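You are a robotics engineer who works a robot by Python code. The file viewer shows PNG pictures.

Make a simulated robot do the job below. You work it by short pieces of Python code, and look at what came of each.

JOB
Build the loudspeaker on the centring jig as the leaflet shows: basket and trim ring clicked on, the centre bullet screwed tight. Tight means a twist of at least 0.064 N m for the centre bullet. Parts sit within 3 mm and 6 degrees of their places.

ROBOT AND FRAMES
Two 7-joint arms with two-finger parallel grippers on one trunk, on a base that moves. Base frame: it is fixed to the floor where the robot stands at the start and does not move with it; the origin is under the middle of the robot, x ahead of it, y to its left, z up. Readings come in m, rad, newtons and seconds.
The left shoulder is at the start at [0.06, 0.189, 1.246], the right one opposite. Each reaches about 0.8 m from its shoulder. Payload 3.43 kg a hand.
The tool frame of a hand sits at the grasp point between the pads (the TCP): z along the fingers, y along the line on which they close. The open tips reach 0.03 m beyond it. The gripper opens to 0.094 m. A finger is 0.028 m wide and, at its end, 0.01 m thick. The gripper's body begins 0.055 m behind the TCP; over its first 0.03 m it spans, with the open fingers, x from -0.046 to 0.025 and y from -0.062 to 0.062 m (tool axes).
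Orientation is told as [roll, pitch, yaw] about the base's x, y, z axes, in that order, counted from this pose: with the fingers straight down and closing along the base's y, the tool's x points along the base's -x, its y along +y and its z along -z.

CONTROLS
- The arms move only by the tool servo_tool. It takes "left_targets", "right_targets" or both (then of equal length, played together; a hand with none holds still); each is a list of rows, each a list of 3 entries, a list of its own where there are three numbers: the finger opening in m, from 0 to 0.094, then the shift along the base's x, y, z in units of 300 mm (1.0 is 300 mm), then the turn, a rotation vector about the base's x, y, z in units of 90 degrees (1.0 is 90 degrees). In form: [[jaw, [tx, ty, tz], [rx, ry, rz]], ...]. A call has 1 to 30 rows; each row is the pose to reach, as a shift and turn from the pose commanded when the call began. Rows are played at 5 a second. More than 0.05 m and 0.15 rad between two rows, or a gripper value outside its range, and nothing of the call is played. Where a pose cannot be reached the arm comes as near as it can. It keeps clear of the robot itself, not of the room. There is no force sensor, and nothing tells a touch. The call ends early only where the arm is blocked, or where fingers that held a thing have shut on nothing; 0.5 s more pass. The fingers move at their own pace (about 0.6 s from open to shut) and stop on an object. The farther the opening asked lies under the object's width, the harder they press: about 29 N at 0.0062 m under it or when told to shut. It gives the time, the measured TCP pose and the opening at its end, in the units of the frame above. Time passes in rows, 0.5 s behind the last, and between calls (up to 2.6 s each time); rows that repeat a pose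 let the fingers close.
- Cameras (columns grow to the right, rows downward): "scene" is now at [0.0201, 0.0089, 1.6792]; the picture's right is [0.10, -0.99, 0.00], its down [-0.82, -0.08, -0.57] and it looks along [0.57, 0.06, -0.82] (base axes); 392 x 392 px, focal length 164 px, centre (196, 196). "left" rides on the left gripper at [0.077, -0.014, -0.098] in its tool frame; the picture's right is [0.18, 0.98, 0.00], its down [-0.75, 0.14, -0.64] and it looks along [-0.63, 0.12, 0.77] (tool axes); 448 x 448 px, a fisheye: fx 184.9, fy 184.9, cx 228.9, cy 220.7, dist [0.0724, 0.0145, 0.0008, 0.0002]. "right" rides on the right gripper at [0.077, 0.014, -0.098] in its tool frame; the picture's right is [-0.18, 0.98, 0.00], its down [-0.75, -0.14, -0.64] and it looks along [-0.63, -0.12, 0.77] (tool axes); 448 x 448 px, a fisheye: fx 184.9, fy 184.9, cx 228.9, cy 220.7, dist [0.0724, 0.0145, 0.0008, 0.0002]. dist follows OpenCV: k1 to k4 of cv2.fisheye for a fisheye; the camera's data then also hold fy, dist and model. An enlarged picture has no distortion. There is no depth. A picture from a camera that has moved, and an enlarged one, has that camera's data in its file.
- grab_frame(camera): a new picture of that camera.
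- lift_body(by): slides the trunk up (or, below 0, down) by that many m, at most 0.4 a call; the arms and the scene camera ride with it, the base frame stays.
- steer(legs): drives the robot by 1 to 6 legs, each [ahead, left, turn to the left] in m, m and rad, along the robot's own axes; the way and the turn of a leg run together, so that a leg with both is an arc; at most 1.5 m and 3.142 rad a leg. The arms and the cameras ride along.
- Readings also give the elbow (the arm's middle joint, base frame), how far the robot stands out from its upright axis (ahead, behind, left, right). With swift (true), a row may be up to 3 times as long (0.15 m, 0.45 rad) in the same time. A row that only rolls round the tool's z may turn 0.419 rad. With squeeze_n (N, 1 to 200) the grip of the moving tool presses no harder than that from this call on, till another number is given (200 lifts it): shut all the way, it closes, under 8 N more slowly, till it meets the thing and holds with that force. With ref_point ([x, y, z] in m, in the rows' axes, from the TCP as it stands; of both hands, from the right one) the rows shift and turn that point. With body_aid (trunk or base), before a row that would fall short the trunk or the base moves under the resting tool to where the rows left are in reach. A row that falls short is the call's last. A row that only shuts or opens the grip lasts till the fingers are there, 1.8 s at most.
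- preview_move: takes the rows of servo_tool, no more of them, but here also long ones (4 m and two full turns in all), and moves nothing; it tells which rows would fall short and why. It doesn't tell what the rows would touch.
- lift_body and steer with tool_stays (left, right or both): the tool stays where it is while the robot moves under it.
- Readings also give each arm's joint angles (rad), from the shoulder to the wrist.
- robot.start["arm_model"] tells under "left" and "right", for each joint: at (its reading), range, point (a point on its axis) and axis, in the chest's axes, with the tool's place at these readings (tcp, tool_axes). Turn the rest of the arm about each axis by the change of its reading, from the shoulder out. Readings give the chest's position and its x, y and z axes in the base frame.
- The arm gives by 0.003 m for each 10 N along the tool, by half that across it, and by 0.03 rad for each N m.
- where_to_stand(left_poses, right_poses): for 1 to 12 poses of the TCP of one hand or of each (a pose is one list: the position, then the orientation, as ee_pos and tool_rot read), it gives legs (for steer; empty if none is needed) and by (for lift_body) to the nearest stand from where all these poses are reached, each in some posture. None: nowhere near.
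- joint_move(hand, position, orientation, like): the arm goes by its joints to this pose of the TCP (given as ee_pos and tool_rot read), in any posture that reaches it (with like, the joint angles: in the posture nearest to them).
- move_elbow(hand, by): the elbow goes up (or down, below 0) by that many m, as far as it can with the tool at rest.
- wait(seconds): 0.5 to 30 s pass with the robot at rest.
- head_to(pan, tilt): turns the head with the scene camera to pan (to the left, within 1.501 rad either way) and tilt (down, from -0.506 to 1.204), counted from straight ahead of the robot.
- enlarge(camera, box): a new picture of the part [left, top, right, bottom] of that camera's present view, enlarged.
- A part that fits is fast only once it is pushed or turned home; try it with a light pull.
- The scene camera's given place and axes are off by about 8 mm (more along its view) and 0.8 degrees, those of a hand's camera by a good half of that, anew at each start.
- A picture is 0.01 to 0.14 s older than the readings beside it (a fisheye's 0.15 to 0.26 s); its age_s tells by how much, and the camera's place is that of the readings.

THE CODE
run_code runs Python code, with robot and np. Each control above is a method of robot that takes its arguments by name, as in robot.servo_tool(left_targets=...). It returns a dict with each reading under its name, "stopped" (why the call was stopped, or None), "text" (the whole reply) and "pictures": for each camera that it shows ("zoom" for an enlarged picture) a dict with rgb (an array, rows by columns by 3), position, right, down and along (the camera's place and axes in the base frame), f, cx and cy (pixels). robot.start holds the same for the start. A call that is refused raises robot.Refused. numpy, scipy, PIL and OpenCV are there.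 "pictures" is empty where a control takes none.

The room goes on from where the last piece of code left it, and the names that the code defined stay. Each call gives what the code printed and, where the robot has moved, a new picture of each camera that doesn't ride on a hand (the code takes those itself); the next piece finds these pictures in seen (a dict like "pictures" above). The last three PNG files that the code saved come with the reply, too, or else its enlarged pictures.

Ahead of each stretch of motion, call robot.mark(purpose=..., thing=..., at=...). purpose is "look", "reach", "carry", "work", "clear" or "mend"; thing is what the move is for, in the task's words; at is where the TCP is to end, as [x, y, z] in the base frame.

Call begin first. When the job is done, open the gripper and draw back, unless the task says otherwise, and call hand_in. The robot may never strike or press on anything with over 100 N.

Request:
begin()

```text
The code runs in /workdir/runs/start0.
time: 0.0
left_ee_pos: [0.3855, 0.2229, 1.0216]
left_tool_rot: [0.001, 0.004, 0.0]
left_finger_gap: 0.0941
left_joint angles: [0.105, 0.382, 0.471, 1.944, 0.0, 0.344, -0.105]
left_elbow: [0.2631, 0.211, 1.4699]
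right_ee_pos: [0.3472, -0.0456, 1.0243]
right_tool_rot: [0.0, 0.003, 0.0]
right_finger_gap: 0.0941
right_joint angles: [-0.463, 0.384, 0.442, 1.99, 0.0, 0.326, 0.464]
right_elbow: [0.2396, -0.098, 1.4748]
trunk travel left (down, up): [-0.818, 0.172]
robot x, y, heading: [-0.0035, 0.0007, 0.005]
stands out: [0.431, 0.23, 0.285, 0.276]
chest position: [0.0013, 0.0013, 1.245]
chest axes: [[1.0, 0.0, -0.0015], [0.0, 1.0, -0.0006], [0.0015, 0.0006, 1.0]]
head pan, tilt: [0.103, 0.96]
at 0 s; pictures: scene
```

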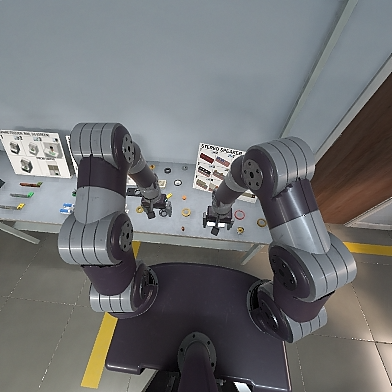

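```python
from PIL import Image
import json
print({k:v for k,v in robot.start.items() if k not in('pictures',)})
def save(p,name,s=1):
    im=Image.fromarray(np.asarray(p['rgb']).astype('uint8'))
    if s!=1: im=im.resize((int(im.width*s),int(im.height*s)),Image.LANCZOS)
    im.save(name)
r=robot.enlarge(camera='scene',box=[130,130,280,280]); z=r['pictures']['zoom']; print(r['text']); print({k:v for k,v in z.items() if k!='rgb'}, z['rgb'].shape); save(z,'a.png')
l=robot.grab_frame(camera='left')['pictures']['left']; save(l,'l.png',2)
rr=robot.grab_frame(camera='right')['pictures']['right']; save(rr,'r.png',2)
print({k:v for k,v in l.items() if k!='rgb'})
```

```text
{'stopped': None, 'text': 'time: 0.0\nleft_ee_pos: [0.3855, 0.2229, 1.0216]\nleft_tool_rot: [0.001, 0.004, 0.0]\nleft_finger_gap: 0.0941\nleft_joint angles: [0.105, 0.382, 0.471, 1.944, 0.0, 0.344, -0.105]\nleft_elbow: [0.2631, 0.211, 1.4699]\nright_ee_pos: [0.3472, -0.0456, 1.0243]\nright_tool_rot: [0.0, 0.003, 0.0]\nright_finger_gap: 0.0941\nright_joint angles: [-0.463, 0.384, 0.442, 1.99, 0.0, 0.326, 0.464]\nright_elbow: [0.2396, -0.098, 1.4748]\ntrunk travel left (down, up): [-0.818, 0.172]\nrobot x, y, heading: [-0.0035, 0.0007, 0.005]\nstands out: [0.431, 0.23, 0.285, 0.276]\nchest position: [0.0013, 0.0013, 1.245]\nchest axes: [[1.0, 0.0, -0.0015], [0.0, 1.0, -0.0006], [0.0015, 0.0006, 1.0]]\nhead pan, tilt: [0.103, 0.96]', 'time': 0.0, 'left_ee_pos': [0.3855, 0.2229, 1.0216], 'left_tool_rot': [0.001, 0.004, 0.0], 'left_finger_gap': 0.0941, 'left_joint angles': [0.105, 0.382, 0.471, 1.944, 0.0, 0.344, -0.105], 'left_elbow': [0.2631, 0.211, 1.4699], 'right_ee_pos': [0.3472, -0.0456, 1.0243], 'right_tool_rot': [0.0, 0.003, 0.0], 'right_finger_gap': 0.0941, 'right_joint angles': [-0.463, 0.384, 0.442, 1.99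, 0.0, 0.326, 0.464], 'right_elbow': [0.2396, -0.098, 1.4748], 'trunk travel left (down, up)': [-0.818, 0.172], 'robot x, y, heading': [-0.0035, 0.0007, 0.005], 'stands out': [0.431, 0.23, 0.285, 0.276], 'chest position': [0.0013, 0.0013, 1.245], 'chest axes': [[1.0, 0.0, -0.0015], [0.0, 1.0, -0.0006], [0.0015, 0.0006, 1.0]], 'head pan, tilt': [0.103, 0.96], 'arm_model': {'left': {'at': [0.10472, 0.38188, 0.47194, 1.94342, 0.0, 0.344, -0.10489], 'range': [[-2.25147, 2.25147], [-0.31416, 2.70526], [-0.45379, 1.65806], [0.03491, 2.56563], [-2.86234, 2.86234], [-2.00713, 0.95993], [-3.00197, 3.00197]], 'point': [[0.0583, 0.1882, -0.0994], [0.0582, 0.1881, 0.0006], [0.1168, 0.1942, 0.148], [0.2584, 0.2091, 0.2264], [0.32, 0.2156, 0.1568], [0.382, 0.2222, -0.0163], [0.3821, 0.2222, -0.0863]], 'axis': [[-0.0015, -0.0006, 1.0], [-0.1046, 0.9945, 0.0004], [-0.1046, 0.9945, 0.0004], [-0.1046, 0.9945, 0.0004], [-0.3371, -0.0358, 0.9408], [-0.1046, 0.9945, 0.0004], [-0.0018, -0.0006, 1.0]], 'slides': [False, False, False, False, False, False, False], 'tcp': [0.3824, 0.2223, -0.2213], 'tool_axes': [[-1.0, 0.0001, -0.0018], [0.0, 1.0, 0.0006], [0.0018, 0.0006, -1.0]]}, 'right': {'at': [-0.46304, 0.38432, 0.44122, 1.99002, -0.00052, 0.3255, 0.46356], 'range': [[-2.25147, 2.25147], [-0.31416, 2.70526], [-0.45379, 1.65806], [0.03491, 2.56563], [-2.86234, 2.86234], [-2.00713, 0.95993], [-3.00197, 3.00197]], 'point': [[0.0583, -0.1895, -0.0996], [0.0582, -0.1895, 0.0004], [0.1112, -0.163, 0.1476], [0.2366, -0.1004, 0.23], [0.2909, -0.0733, 0.1592], [0.3438, -0.0469, -0.0149], [0.3439, -0.0469, -0.0849]], 'axis': [[0.0015, 0.0006, -1.0], [-0.4467, 0.8947, -0.0002], [-0.4467, 0.8947, -0.0002], [-0.4467, 0.8947, -0.0002], [0.2878, 0.1435, -0.9469], [-0.4472, 0.8944, -0.0003], [0.0018, 0.0005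, -1.0]], 'slides': [False, False, False, False, False, False, False], 'tcp': [0.3442, -0.0468, -0.2199], 'tool_axes': [[-1.0, -0.0001, -0.0018], [-0.0001, 1.0, 0.0005], [0.0018, 0.0005, -1.0]]}}}
2.61 times; it has an f, cx and cy of its own
{'position': array([0.0201, 0.0089, 1.6792]), 'right': array([ 1.020e-01, -9.948e-01,  4.000e-04]), 'down': array([-0.816 , -0.0839, -0.5719]), 'along': array([ 0.5689,  0.058 , -0.8203]), 'f': 429.1, 'cx': 172.5, 'cy': 172.5, 'age_s': 0.042} (392, 392, 3)
{'position': array([0.3096, 0.2076, 1.1196]), 'right': array([-0.1851,  0.9827, -0.0015]), 'down': array([0.7538, 0.1429, 0.6414]), 'along': array([ 0.6306,  0.1176, -0.7672]), 'f': 184.9, 'cx': 228.9, 'cy': 220.7, 'fy': 184.9, 'dist': array([0.0724, 0.0145, 0.0008, 0.0002]), 'model': 'fisheye', 'age_s': 0.217}
at 0 s; pictures: a.png, l.png, r.png
```

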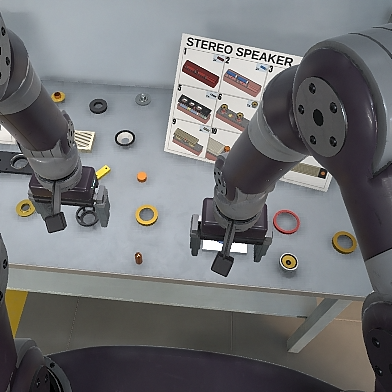

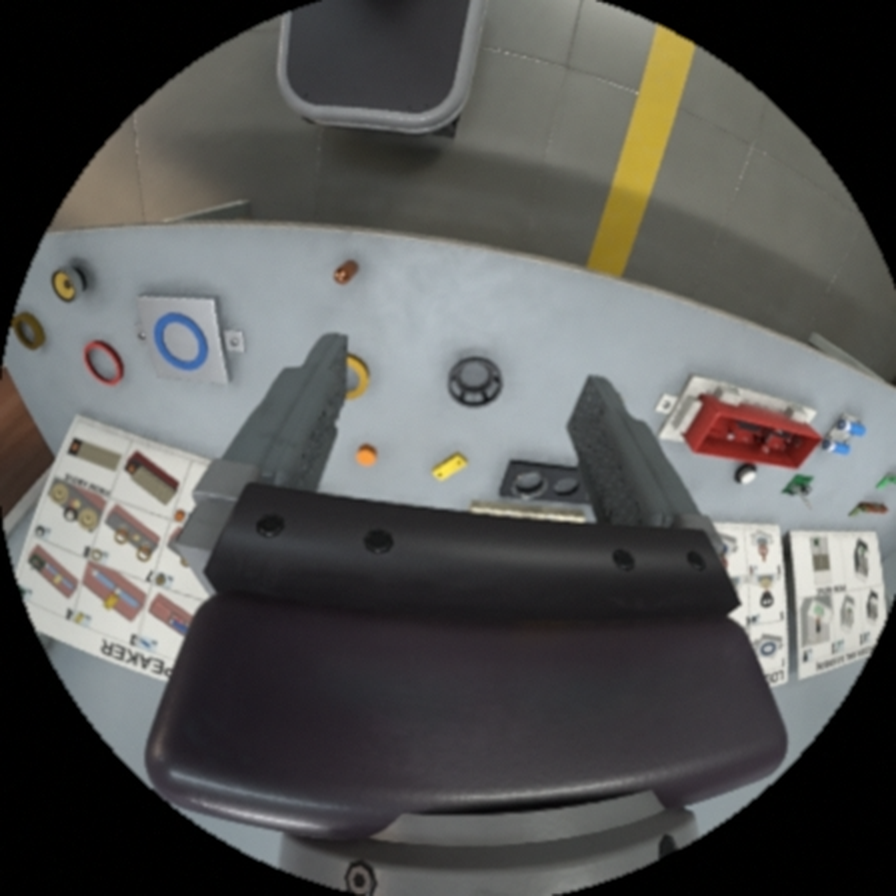

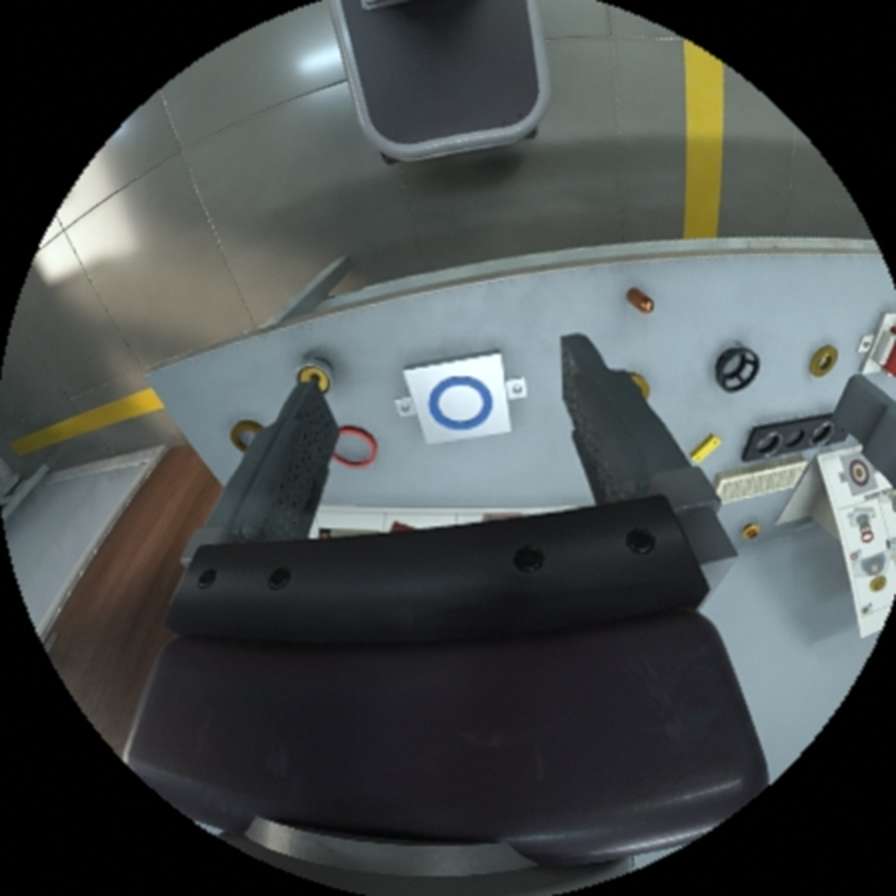

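```python
def zoom(cam,box,name=None,s=2,rot=False):
    r=robot.enlarge(camera=cam,box=[int(b) for b in box]); z=r['pictures']['zoom']
    if name:
        im=Image.fromarray(z['rgb'].astype('uint8'))
        if rot: im=im.rotate(180)
        im.resize((int(im.width*s),int(im.height*s)),Image.LANCZOS).save(name)
    return z
z=zoom('scene',[0,110,130,240],'a.png')
z=zoom('left',[330,240,448,358],'b.png',rot=True)
z=zoom('right',[338,210,448,320],'c.png',rot=True)
print({k:v for k,v in z.items() if k!='rgb'})
```

```text
{'position': array([ 0.27  , -0.0313,  1.1229]), 'right': array([ 0.1853,  0.9827, -0.0013]), 'down': array([ 0.754 , -0.1414,  0.6415]), 'along': array([ 0.6302, -0.1198, -0.7671]), 'f': 200.5, 'cx': 17.9, 'cy': 17.9, 'age_s': 0.233}
at 0 s; pictures: a.png, b.png, c.png
```

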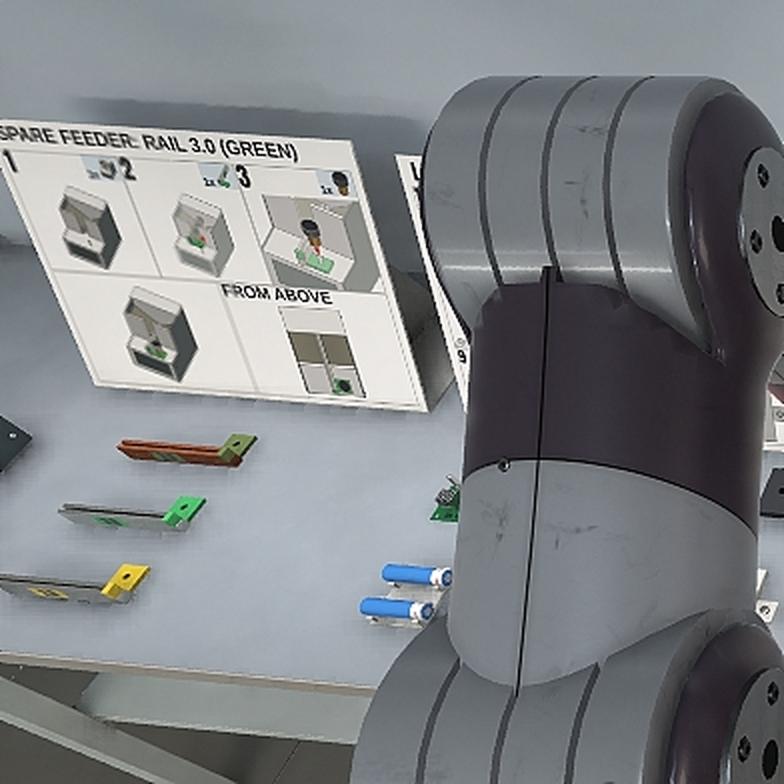

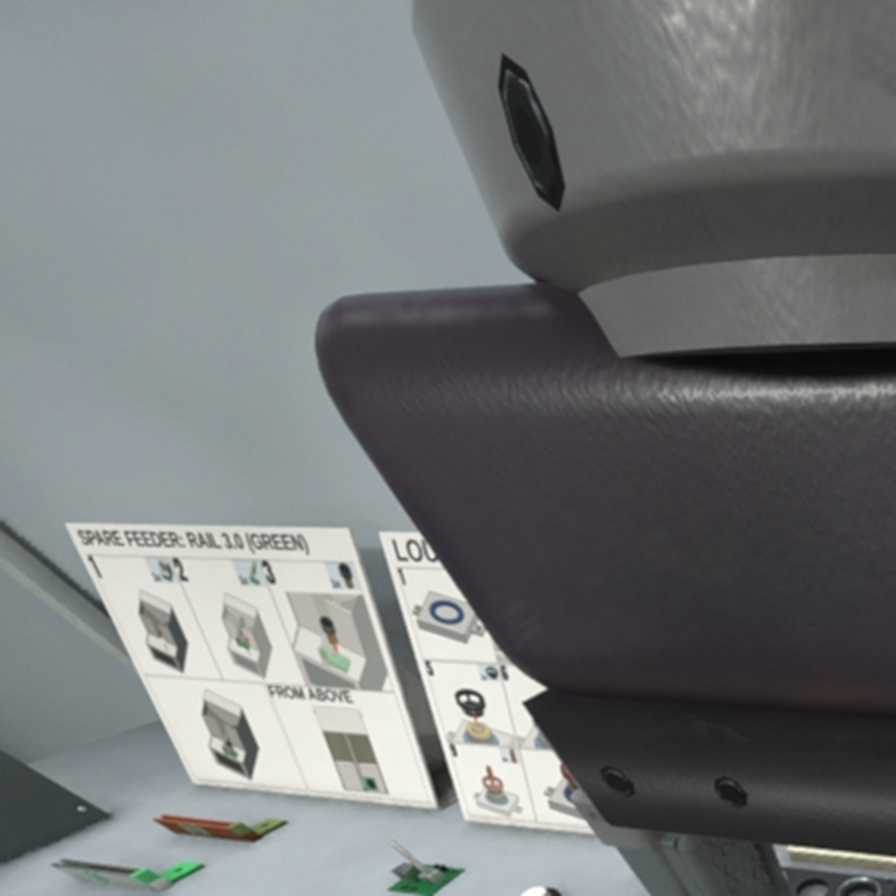

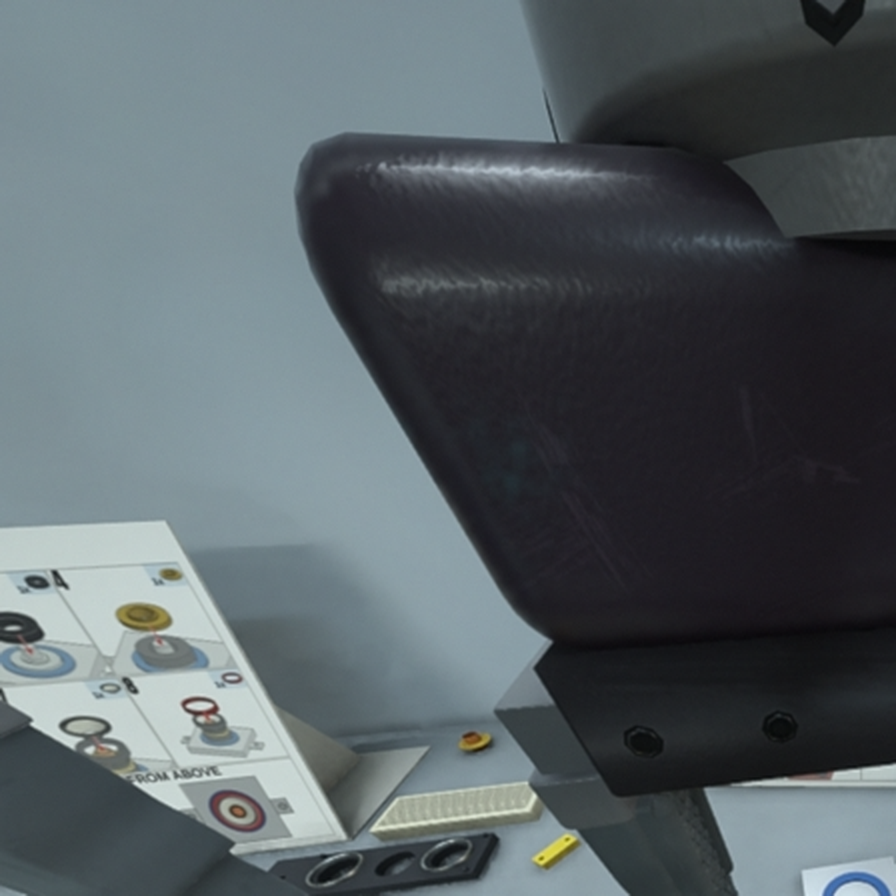

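```python
import cv2
def ray(p,u,v):
    if p.get('model')=='fisheye':
        K=np.array([[p['f'],0,p['cx']],[0,p['fy'],p['cy']],[0,0,1.]])
        x,y=cv2.fisheye.undistortPoints(np.array([[[u,v]]],float),K,np.array(p['dist'],float))[0,0]
    else:
        x=(u-p['cx'])/p['f']; y=(v-p['cy'])/p['f']
    d=np.array(p['along'])+x*np.array(p['right'])+y*np.array(p['down'])
    return np.array(p['position'],float),d/np.linalg.norm(d)
def onz(p,u,v,z):
    o,d=ray(p,u,v); return o+d*(z-o[2])/d[2]
def tri(*rs):
    A=np.zeros((3,3));b=np.zeros(3)
    for o,d in rs:
        M=np.eye(3)-np.outer(d,d);A+=M;b+=M@o
    X=np.linalg.solve(A,b)
    return X,[float(np.linalg.norm(np.cross(X-o,d))) for o,d in rs]
def proj(p,X):
    X=np.atleast_2d(X)-np.array(p['position'])
    c=np.stack([X@np.array(p['right']),X@np.array(p['down']),X@np.array(p['along'])],1)
    if p.get('model')=='fisheye':
        r=np.hypot(c[:,0],c[:,1]);th=np.arctan2(r,c[:,2]);k=p['dist']
        td=th*(1+k[0]*th**2+k[1]*th**4+k[2]*th**6+k[3]*th**8)
        return np.stack([p['cx']+p['f']*td*c[:,0]/r,p['cy']+p['fy']*td*c[:,1]/r],1)
    return np.stack([p['cx']+p['f']*c[:,0]/c[:,2],p['cy']+p['f']*c[:,1]/c[:,2]],1)
np.set_printoptions(precision=4,suppress=True)
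print(tri(ray(l,181/2,341/2),ray(rr,461/2,402/2)))
print(tri(ray(l,450/2,466/2),ray(rr,706/2,447/2)))
S1=zoom('scene',[145,155,210,220],'a.png')
S2=zoom('scene',[205,195,270,260],'b.png')
S3=zoom('scene',[130,185,195,250],'c.png')
```

```text
(array([ 0.4979, -0.071 ,  0.782 ]), [0.0025444651426386493, 0.002544465142638685])
(array([0.6355, 0.2586, 0.7723]), [0.0017314496663475936, 0.001731449666347493])
at 0 s; pictures: a.png, b.png, c.png
```

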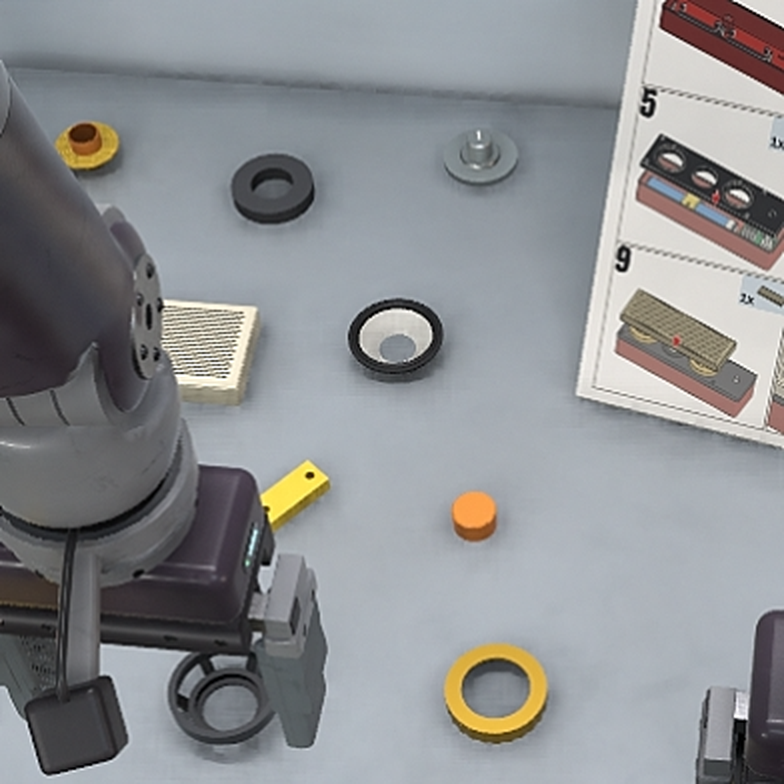

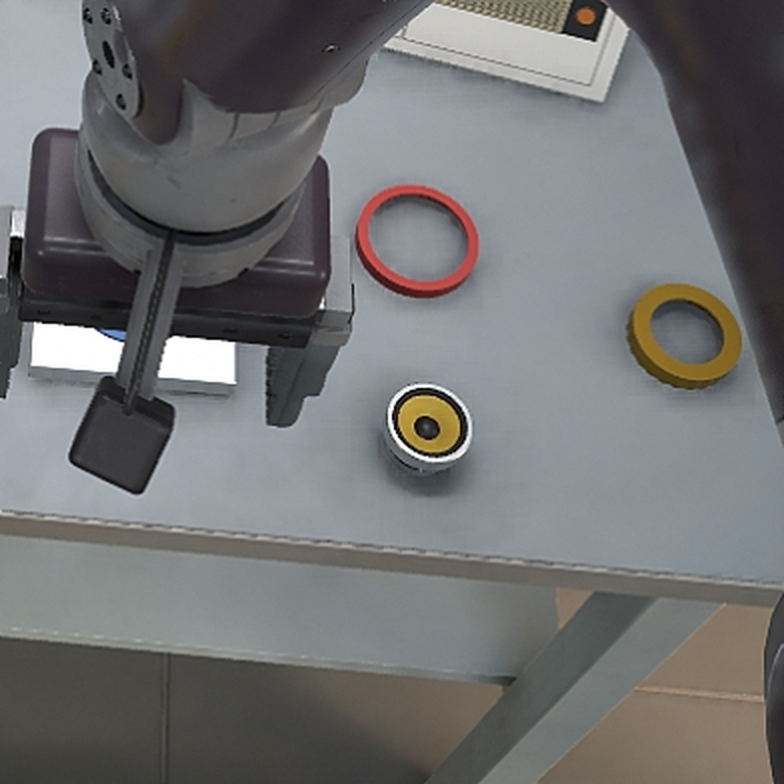

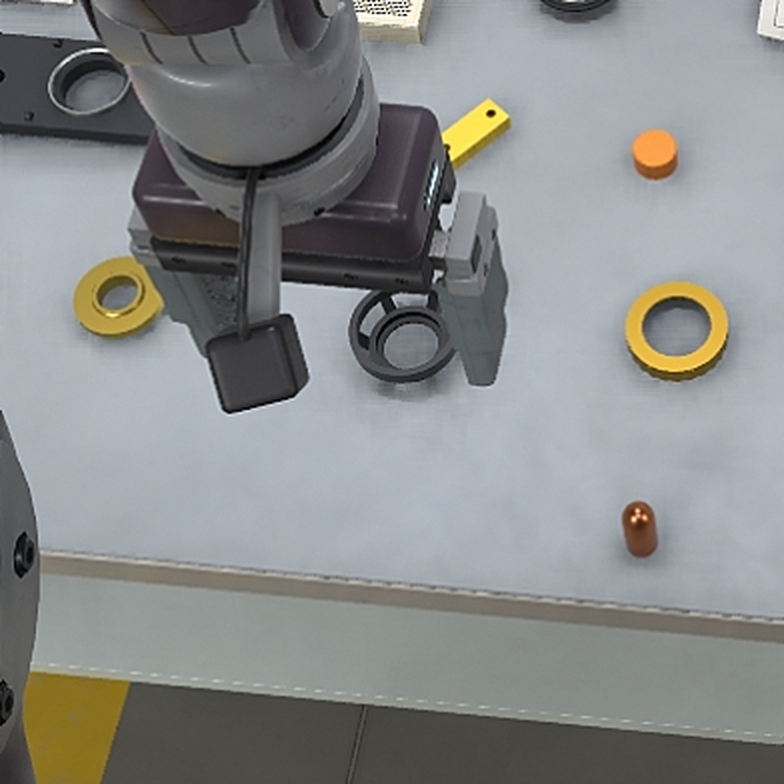

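```python
def P(p,u,v,z,s=2): return onz(p,u/s,v/s,z)
for n,p,u,v in [('back',S1,480,158),('mag',S1,272,190),('coil',S1,87,148),('cone',S1,396,348),('basket',S1,229,706),('top',S3,118,298),('bullet',S3,641,545),('trim',S2,418,243),('edge',S3,400,575),('edge2',S2,400,545),('wall',S1,400,92),('leafR',S1,578,397),('leafR2',S2,605,100)]:
    print(n,P(p,u,v,0.77))
print('bullet',tri(ray(l,341/2,276/2),ray(rr,646/2,304/2),ray(S3,639/2,514/2)))
print('ring',tri(ray(l,104/2,362/2),ray(rr,353/2,446/2),ray(S2,418/2,238/2)))
print('base front',onz(rr,460/2,150/2,0.25),onz(l,370/2,125/2,0.25))
print(tri(ray(rr,395/2,160/2),ray(l,300/2,118/2)))
ZR=zoom('right',[190,160,270,240],'a.png',rot=True)
ZL=zoom('left',[200,155,275,230],'b.png',rot=True)
ZR2=zoom('right',[400,215,448,320],'c.png',rot=True)
```

```text
back [0.901  0.1851 0.77  ]
mag [0.8602 0.3109 0.77  ]
coil [0.8841 0.4355 0.77  ]
cone [0.7423 0.2126 0.77  ]
basket [0.4966 0.2596 0.77  ]
top [0.5079 0.4189 0.77  ]
bullet [0.3985 0.1235 0.77  ]
trim [ 0.5335 -0.2128  0.77  ]
edge [0.3713 0.2373 0.77  ]
edge2 [ 0.3706 -0.1965  0.77  ]
wall [0.9546 0.2454 0.77  ]
leafR [0.717  0.1017 0.77  ]
leafR2 [ 0.6323 -0.3181  0.77  ]
bullet (array([0.4034, 0.123 , 0.8006]), [0.00330989419213628, 0.0014554928328640423, 0.0019358884504537767])
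ring (array([ 0.5379, -0.2134,  0.7773]), [0.0057921780869460435, 0.0029892492059472044, 0.005055585105312598])
base front [ 0.2217 -0.0187  0.25  ] [0.2362 0.0114 0.25  ]
(array([ 0.2174, -0.1646,  0.1846]), [0.008345502704624752, 0.00834550270462474])
at 0 s; pictures: a.png, b.png, c.png
```

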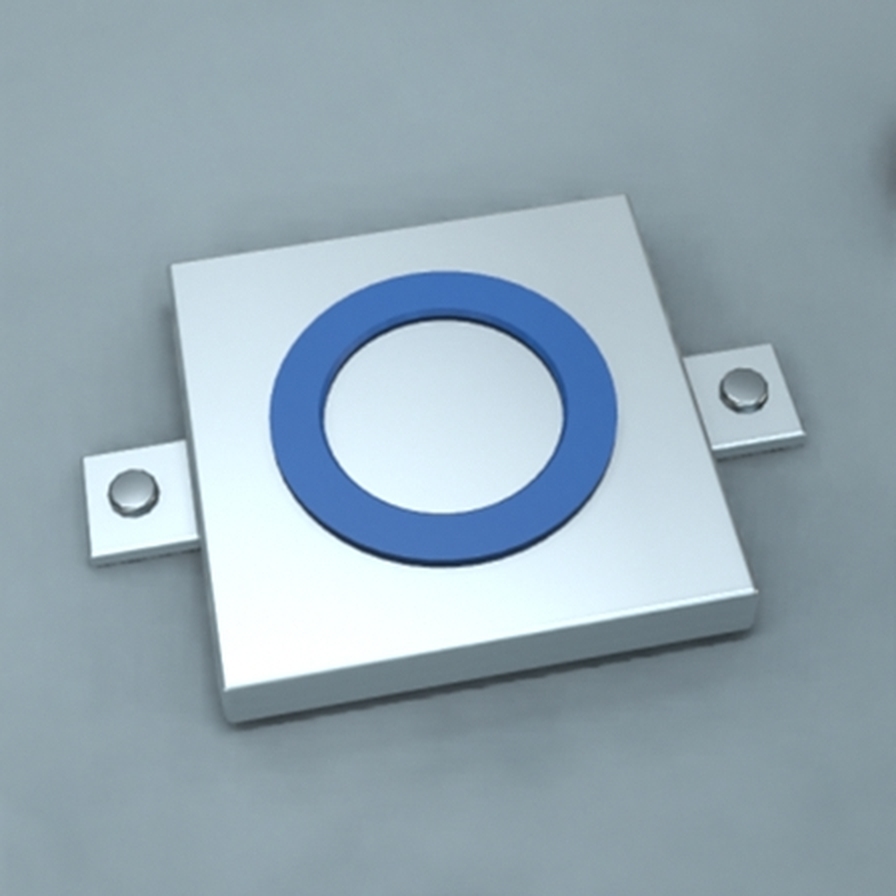

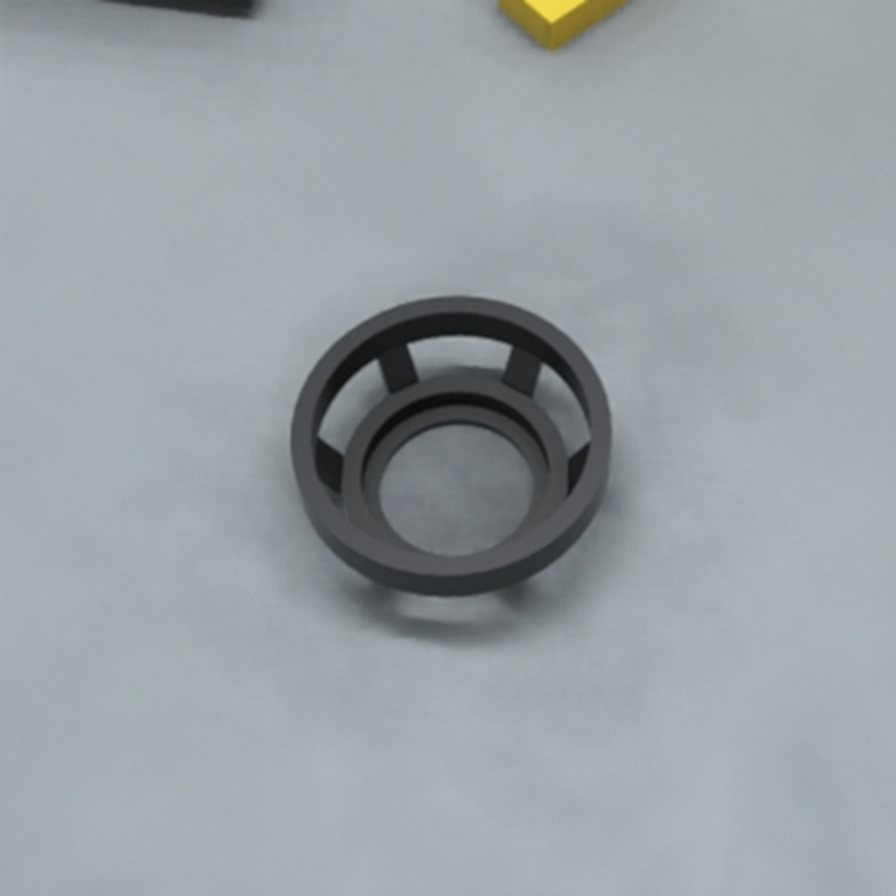

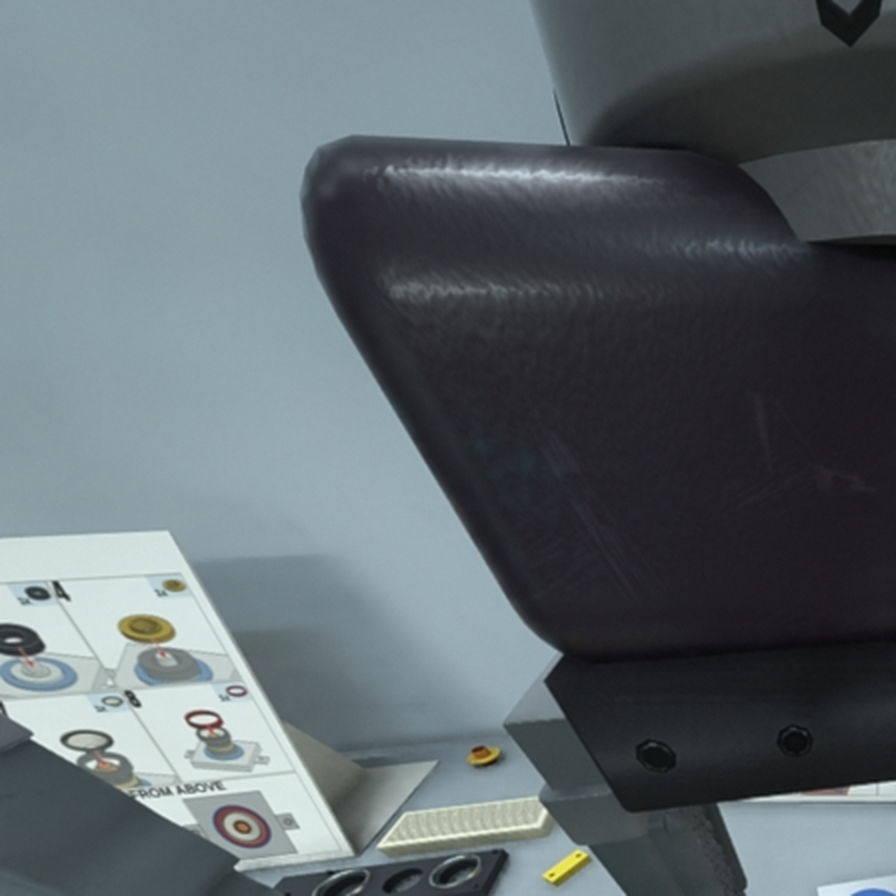

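```python
z=zoom('right',[412,255,448,305],'a.png',rot=True); print(z['f'])
z=zoom('left',[362,270,402,320],'b.png',rot=True); print(z['f'])
z=zoom('right',[396,165,428,197],'c.png',rot=True); print(z['f'])
poses=[[0.90,0.185,0.80,0,0,0],[0.86,0.31,0.80,0,0,0],[0.885,0.435,0.80,0,0,0],[0.50,-0.07,0.82,0,0,0],[0.50,-0.07,0.92,0,0,0],[0.508,0.42,0.8,0,0,0],[0.4,0.123,0.8,0,0,0]]
print(robot.where_to_stand(left_poses=poses)['text'])
print(robot.where_to_stand(left_poses=poses[:1])['text'])
```

```text
236.5
928.5
1043.0
legs: [[0.225, 0.3, 0.0], [0.0, 0.0, -1.047]]
by: -0.1
legs: [[0.375, 0.0, 0.0]]
by: -0.2
at 0 s; pictures: scene, a.png, b.png, c.png
```

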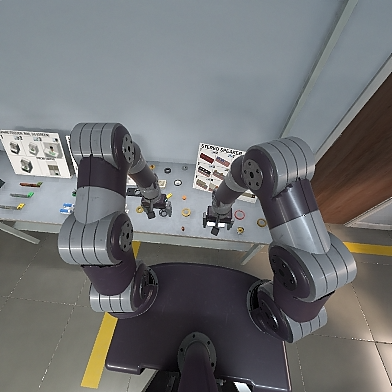

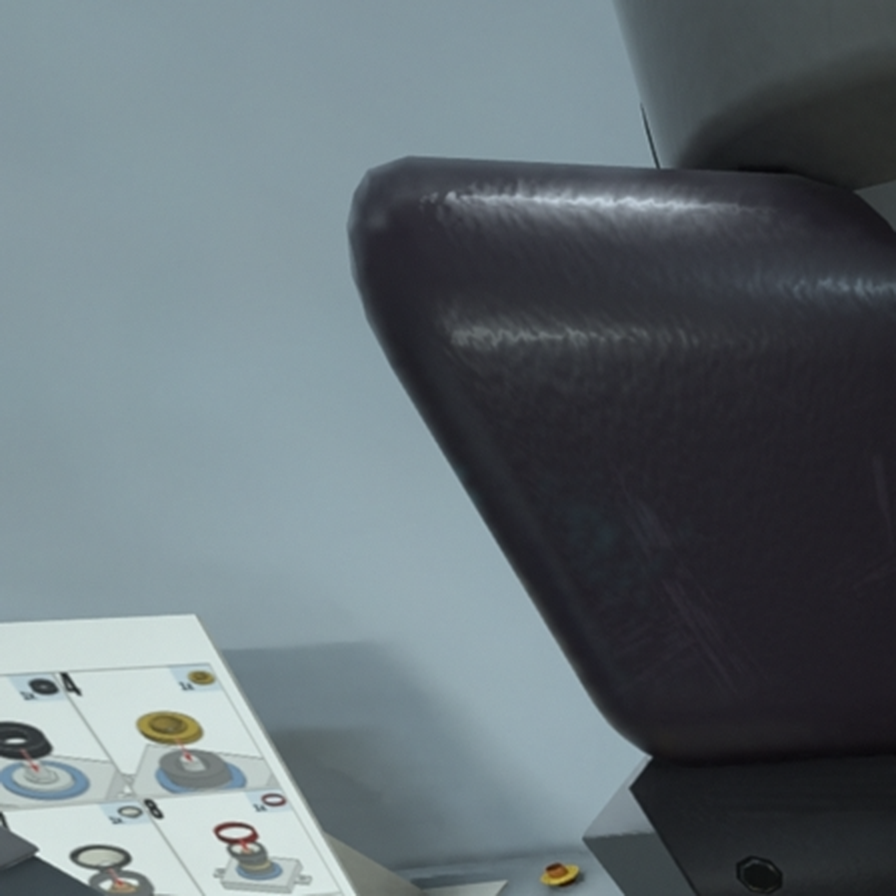

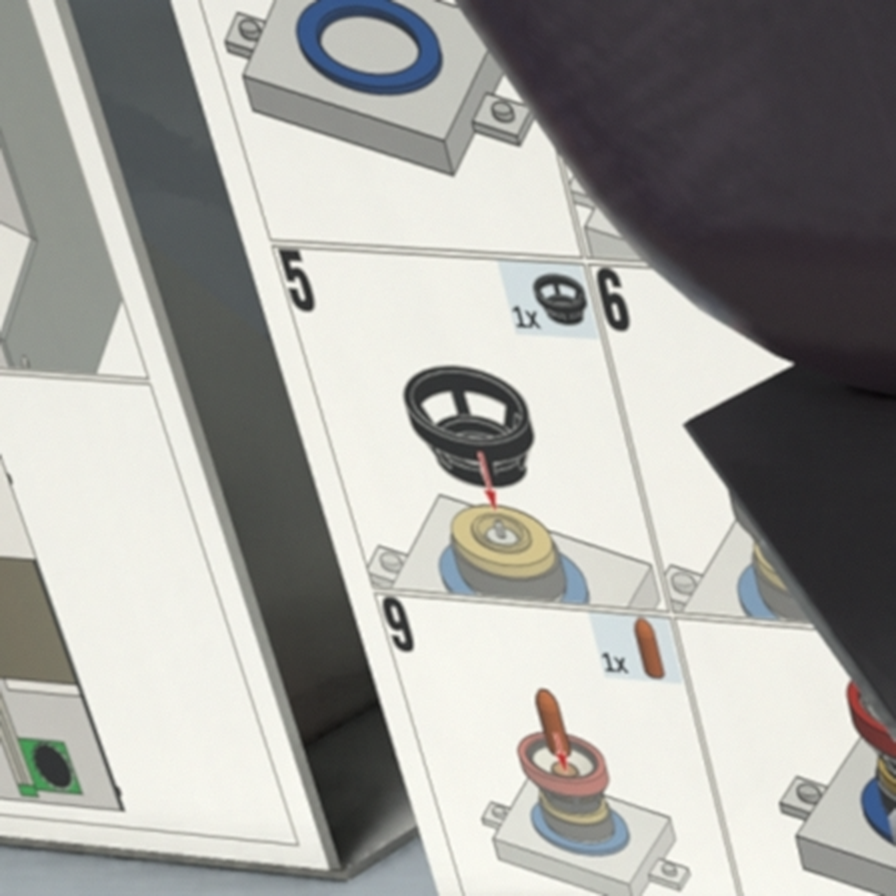

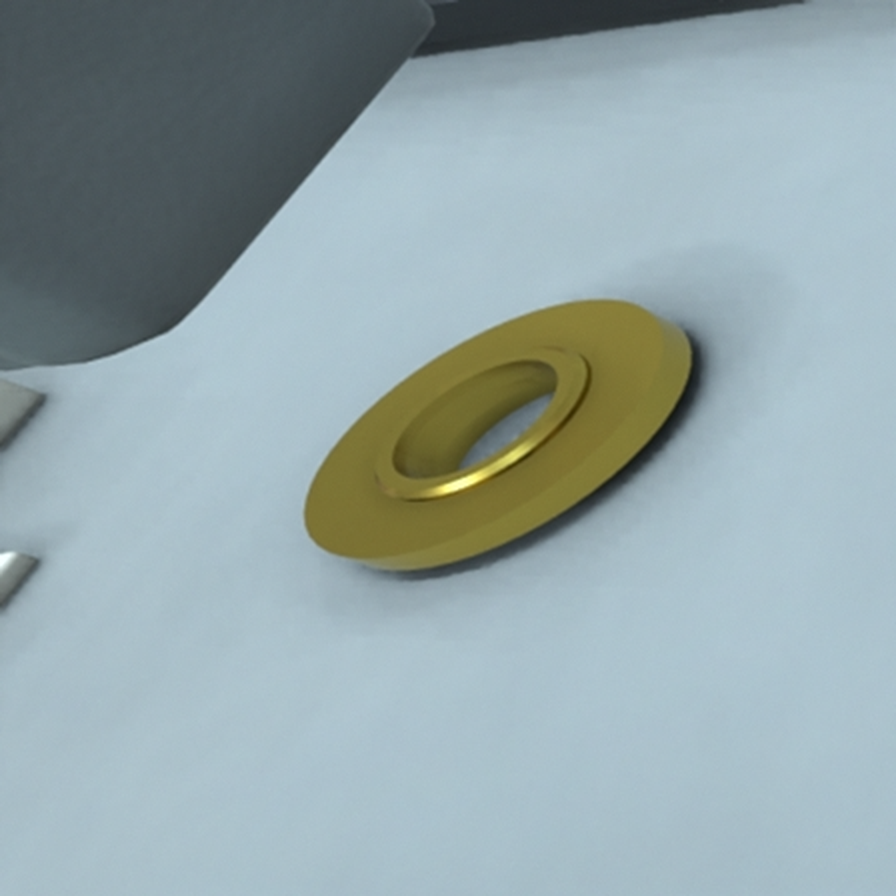

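```python
B1=zoom('right',[160,15,290,145],'a.png',rot=True); print(B1['f'])
B2=zoom('left',[130,25,250,145],'b.png',rot=True); print(B2['f'])
B3=zoom('scene',[125,195,285,355],'c.png'); print(B3['f'])
for B in (B1,B2): print({k:v for k,v in B.items() if k!='rgb'})
```

```text
349.7
368.6
402.3
{'position': array([ 0.27  , -0.0313,  1.1229]), 'right': array([ 0.1853,  0.9827, -0.0013]), 'down': array([ 0.754 , -0.1414,  0.6415]), 'along': array([ 0.6302, -0.1198, -0.7671]), 'f': 349.7, 'cx': 236.1, 'cy': 597.6, 'age_s': 0.233}
{'position': array([0.3096, 0.2076, 1.1196]), 'right': array([-0.1851,  0.9827, -0.0015]), 'down': array([0.7538, 0.1429, 0.6414]), 'along': array([ 0.6306,  0.1176, -0.7672]), 'f': 368.6, 'cx': 347.5, 'cy': 606.1, 'age_s': 0.217}
at 0 s; pictures: a.png, b.png, c.png
```

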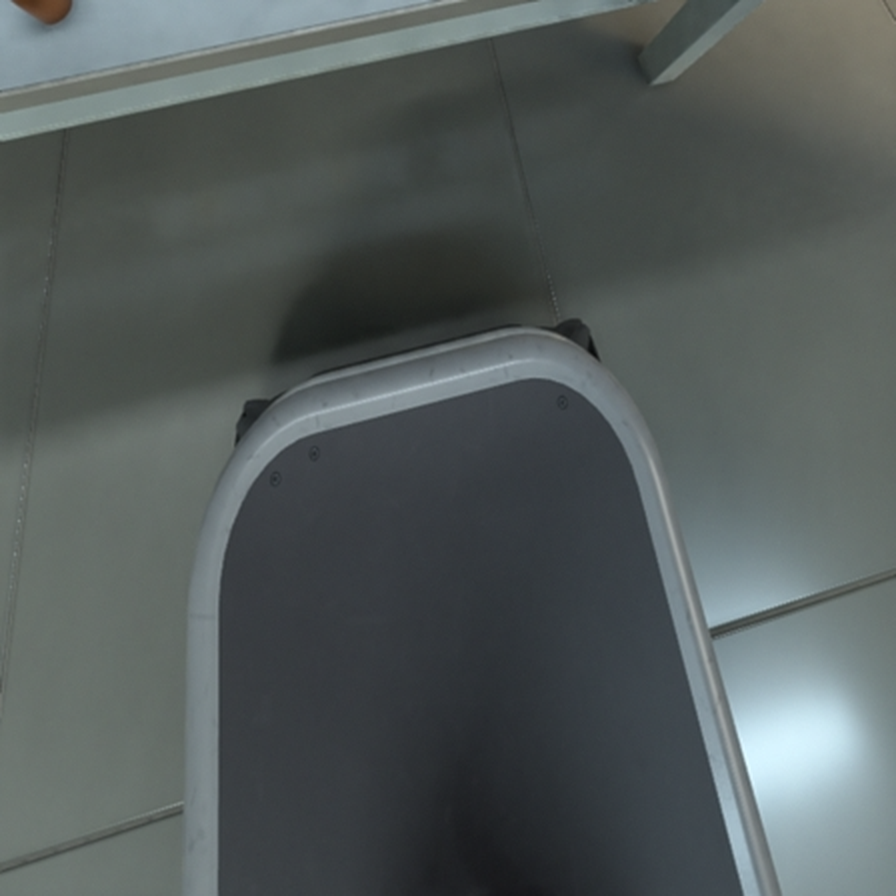

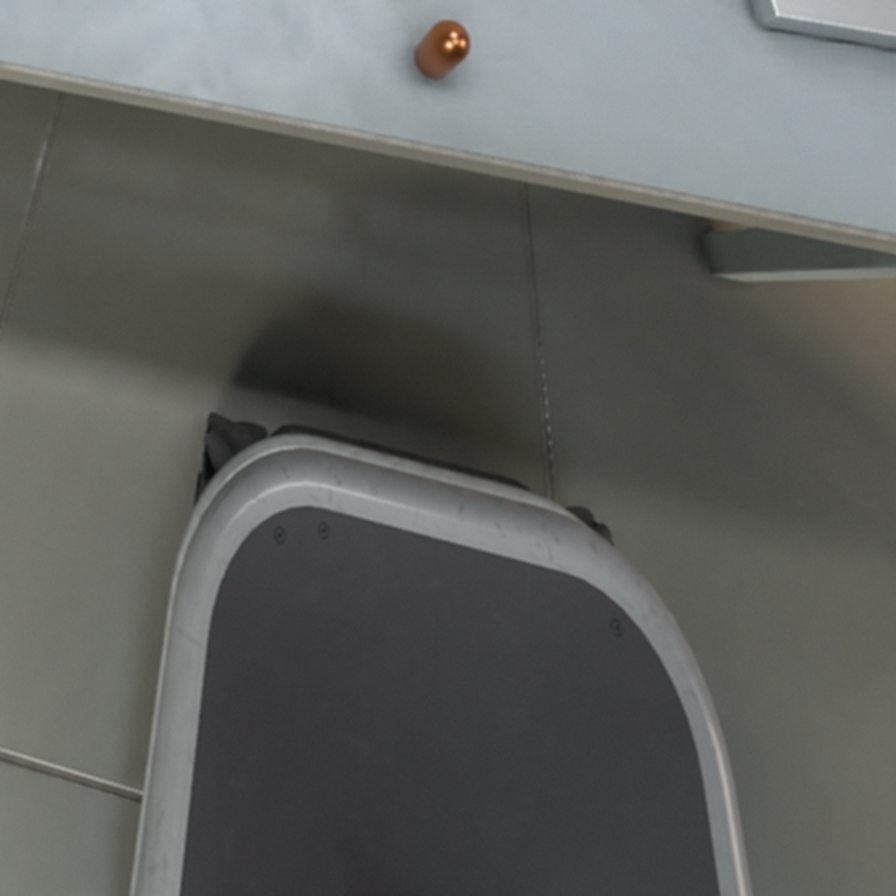

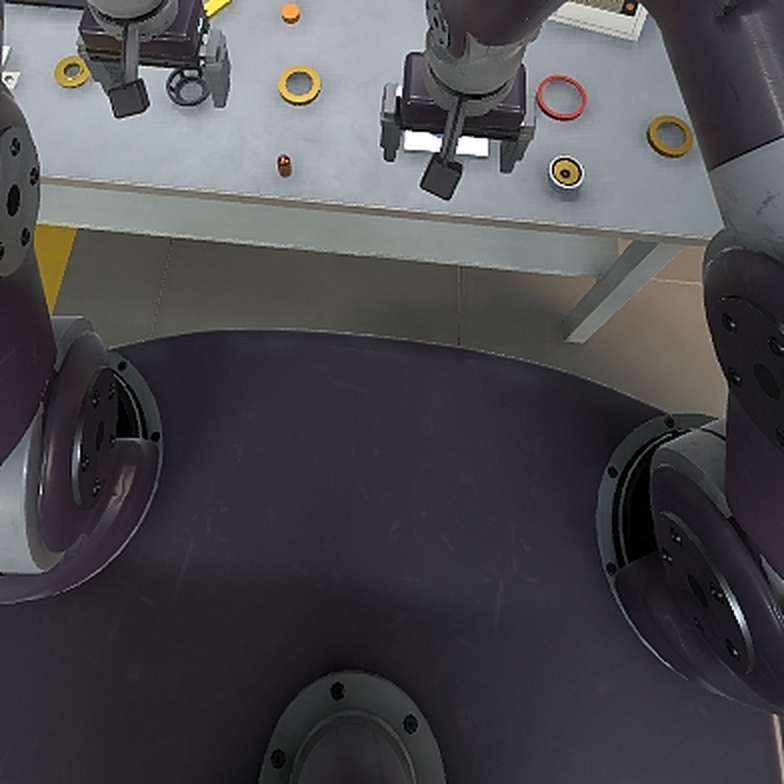

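```python
def R180(p,u,v,s=2):
    n=p['rgb'].shape[0]
    return ray(p,n-u/s,n-v/s)
def xz(a,b):
    (o1,d1),(o2,d2)=a,b
    t=np.linalg.solve(np.array([[d1[0],-d2[0]],[d1[2],-d2[2]]]),(o2-o1)[[0,2]])
    return o1+t[0]*d1,o2+t[1]*d2
print('band',xz(ray(B3,400/2,254/2),R180(B1,300,80)))
print('edge',xz(ray(B3,400/2,207/2),R180(B1,200,43)), xz(ray(B3,400/2,207/2),R180(B2,400,142)))
o,d=R180(B1,655,85);print('foot',o-d*o[2]/d[2])
o,d=ray(B3,575/2,343/2);print('foot',o-d*o[2]/d[2])
print('screw',tri(R180(B1,314,454),R180(B2,323,530)),tri(R180(B1,563,402),R180(B2,616,626)))
B4=zoom('right',[165,0,235,30],'a.png',rot=True); print(B4['f'])
B5=zoom('left',[165,0,235,30],'b.png',rot=True); print(B5['f'])
B6=zoom('scene',[100,250,290,392],'c.png'); print(B6['f'])
```

```text
band (array([ 0.4365, -0.0331,  0.3927]), array([0.4365, 0.0544, 0.3927]))
edge (array([ 0.3919, -0.0188,  0.7117]), array([0.3919, 0.069 , 0.7117])) (array([ 0.3765, -0.0177,  0.7517]), array([0.3765, 0.1329, 0.7517]))
foot [ 0.4253 -0.3995 -0.    ]
foot [ 0.4234 -0.3999  0.    ]
screw (array([0.1817, 0.0833, 0.2218]), [0.0060537975715238565, 0.00605379757152381]) (array([ 0.1726, -0.1434,  0.2179]), [0.006989405148544732, 0.00698940514854475])
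724.0
724.0
338.8
at 0 s; pictures: a.png, b.png, c.png
```

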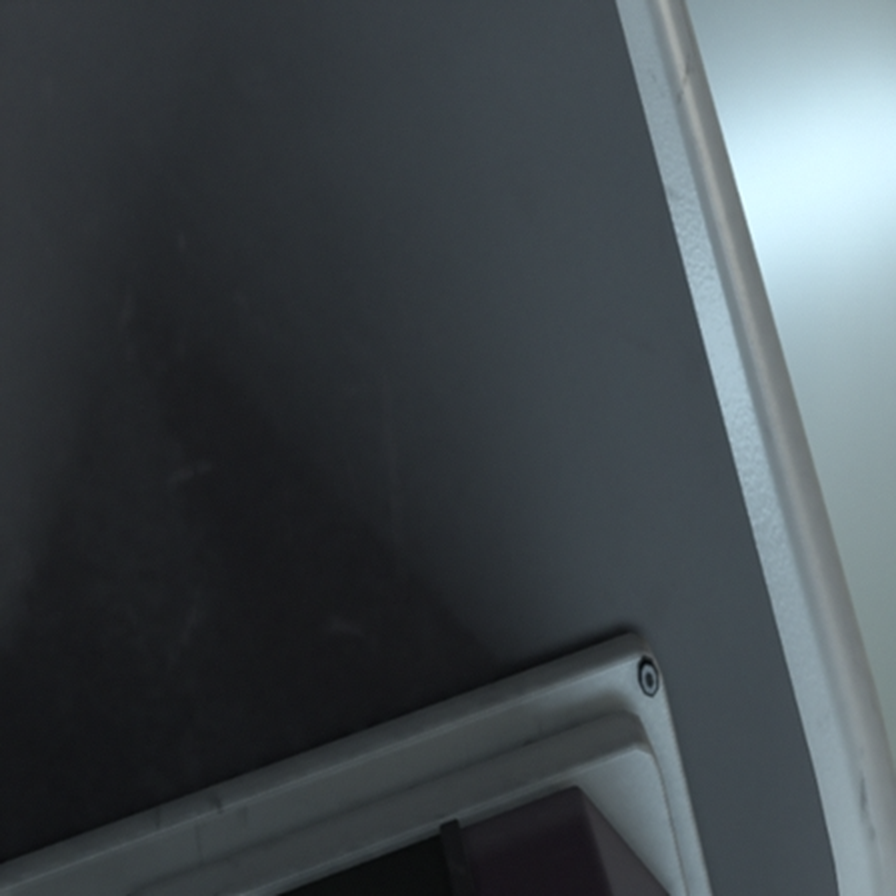

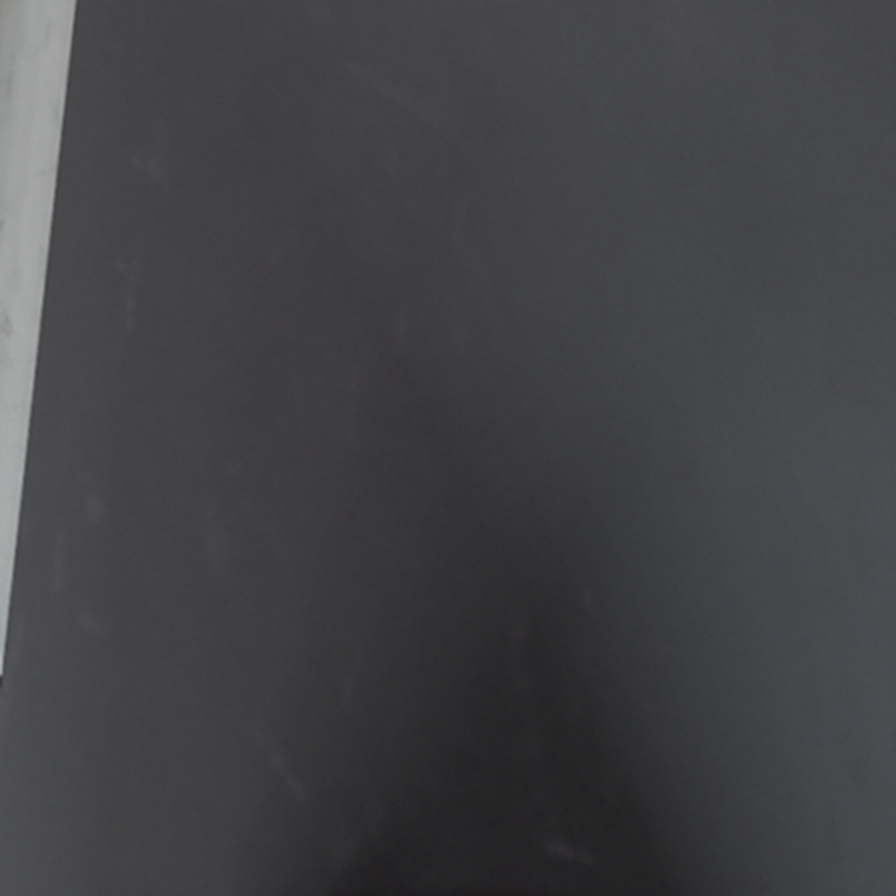

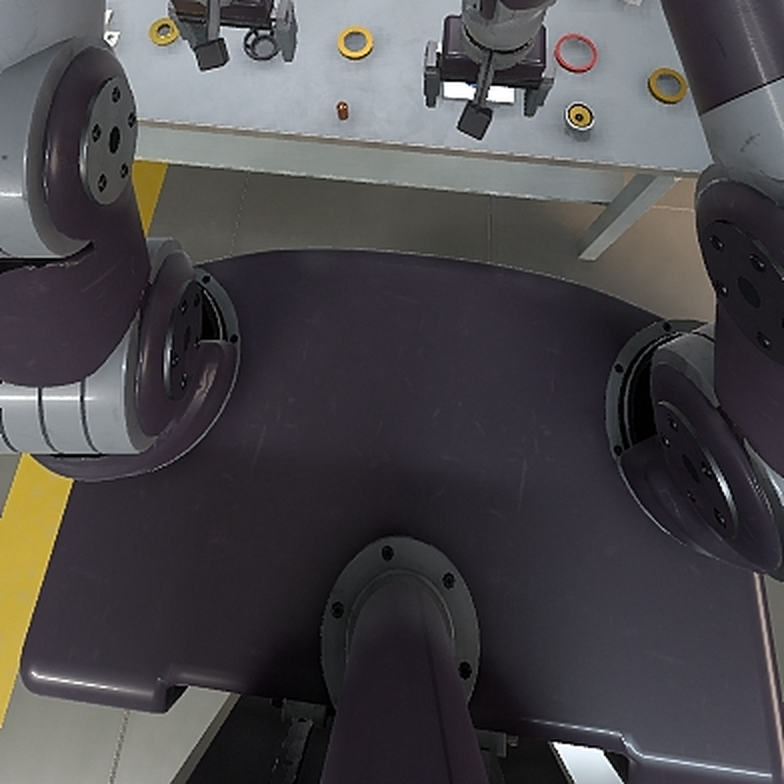

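```python
C1=zoom('right',[365,240,415,275],'a.png',rot=True); print(C1['f'])
C2=zoom('left',[60,290,110,345],'b.png',rot=True); print(C2['f'])
C3=zoom('scene',[150,135,215,200],'c.png'); print(C3['f'])
# keep start views for calibration
ZLj=zoom('left',[65,145,120,195]); ZRb=zoom('right',[350,165,388,203]); ZLb=zoom('left',[155,120,190,155]); ZRbu=zoom('right',[303,133,338,168]); ZLr=zoom('left',[35,165,70,200]); ZRr=zoom('right',[160,205,195,240])
```

```text
829.8
737.6
990.3
at 0 s; pictures: a.png, b.png, c.png
```

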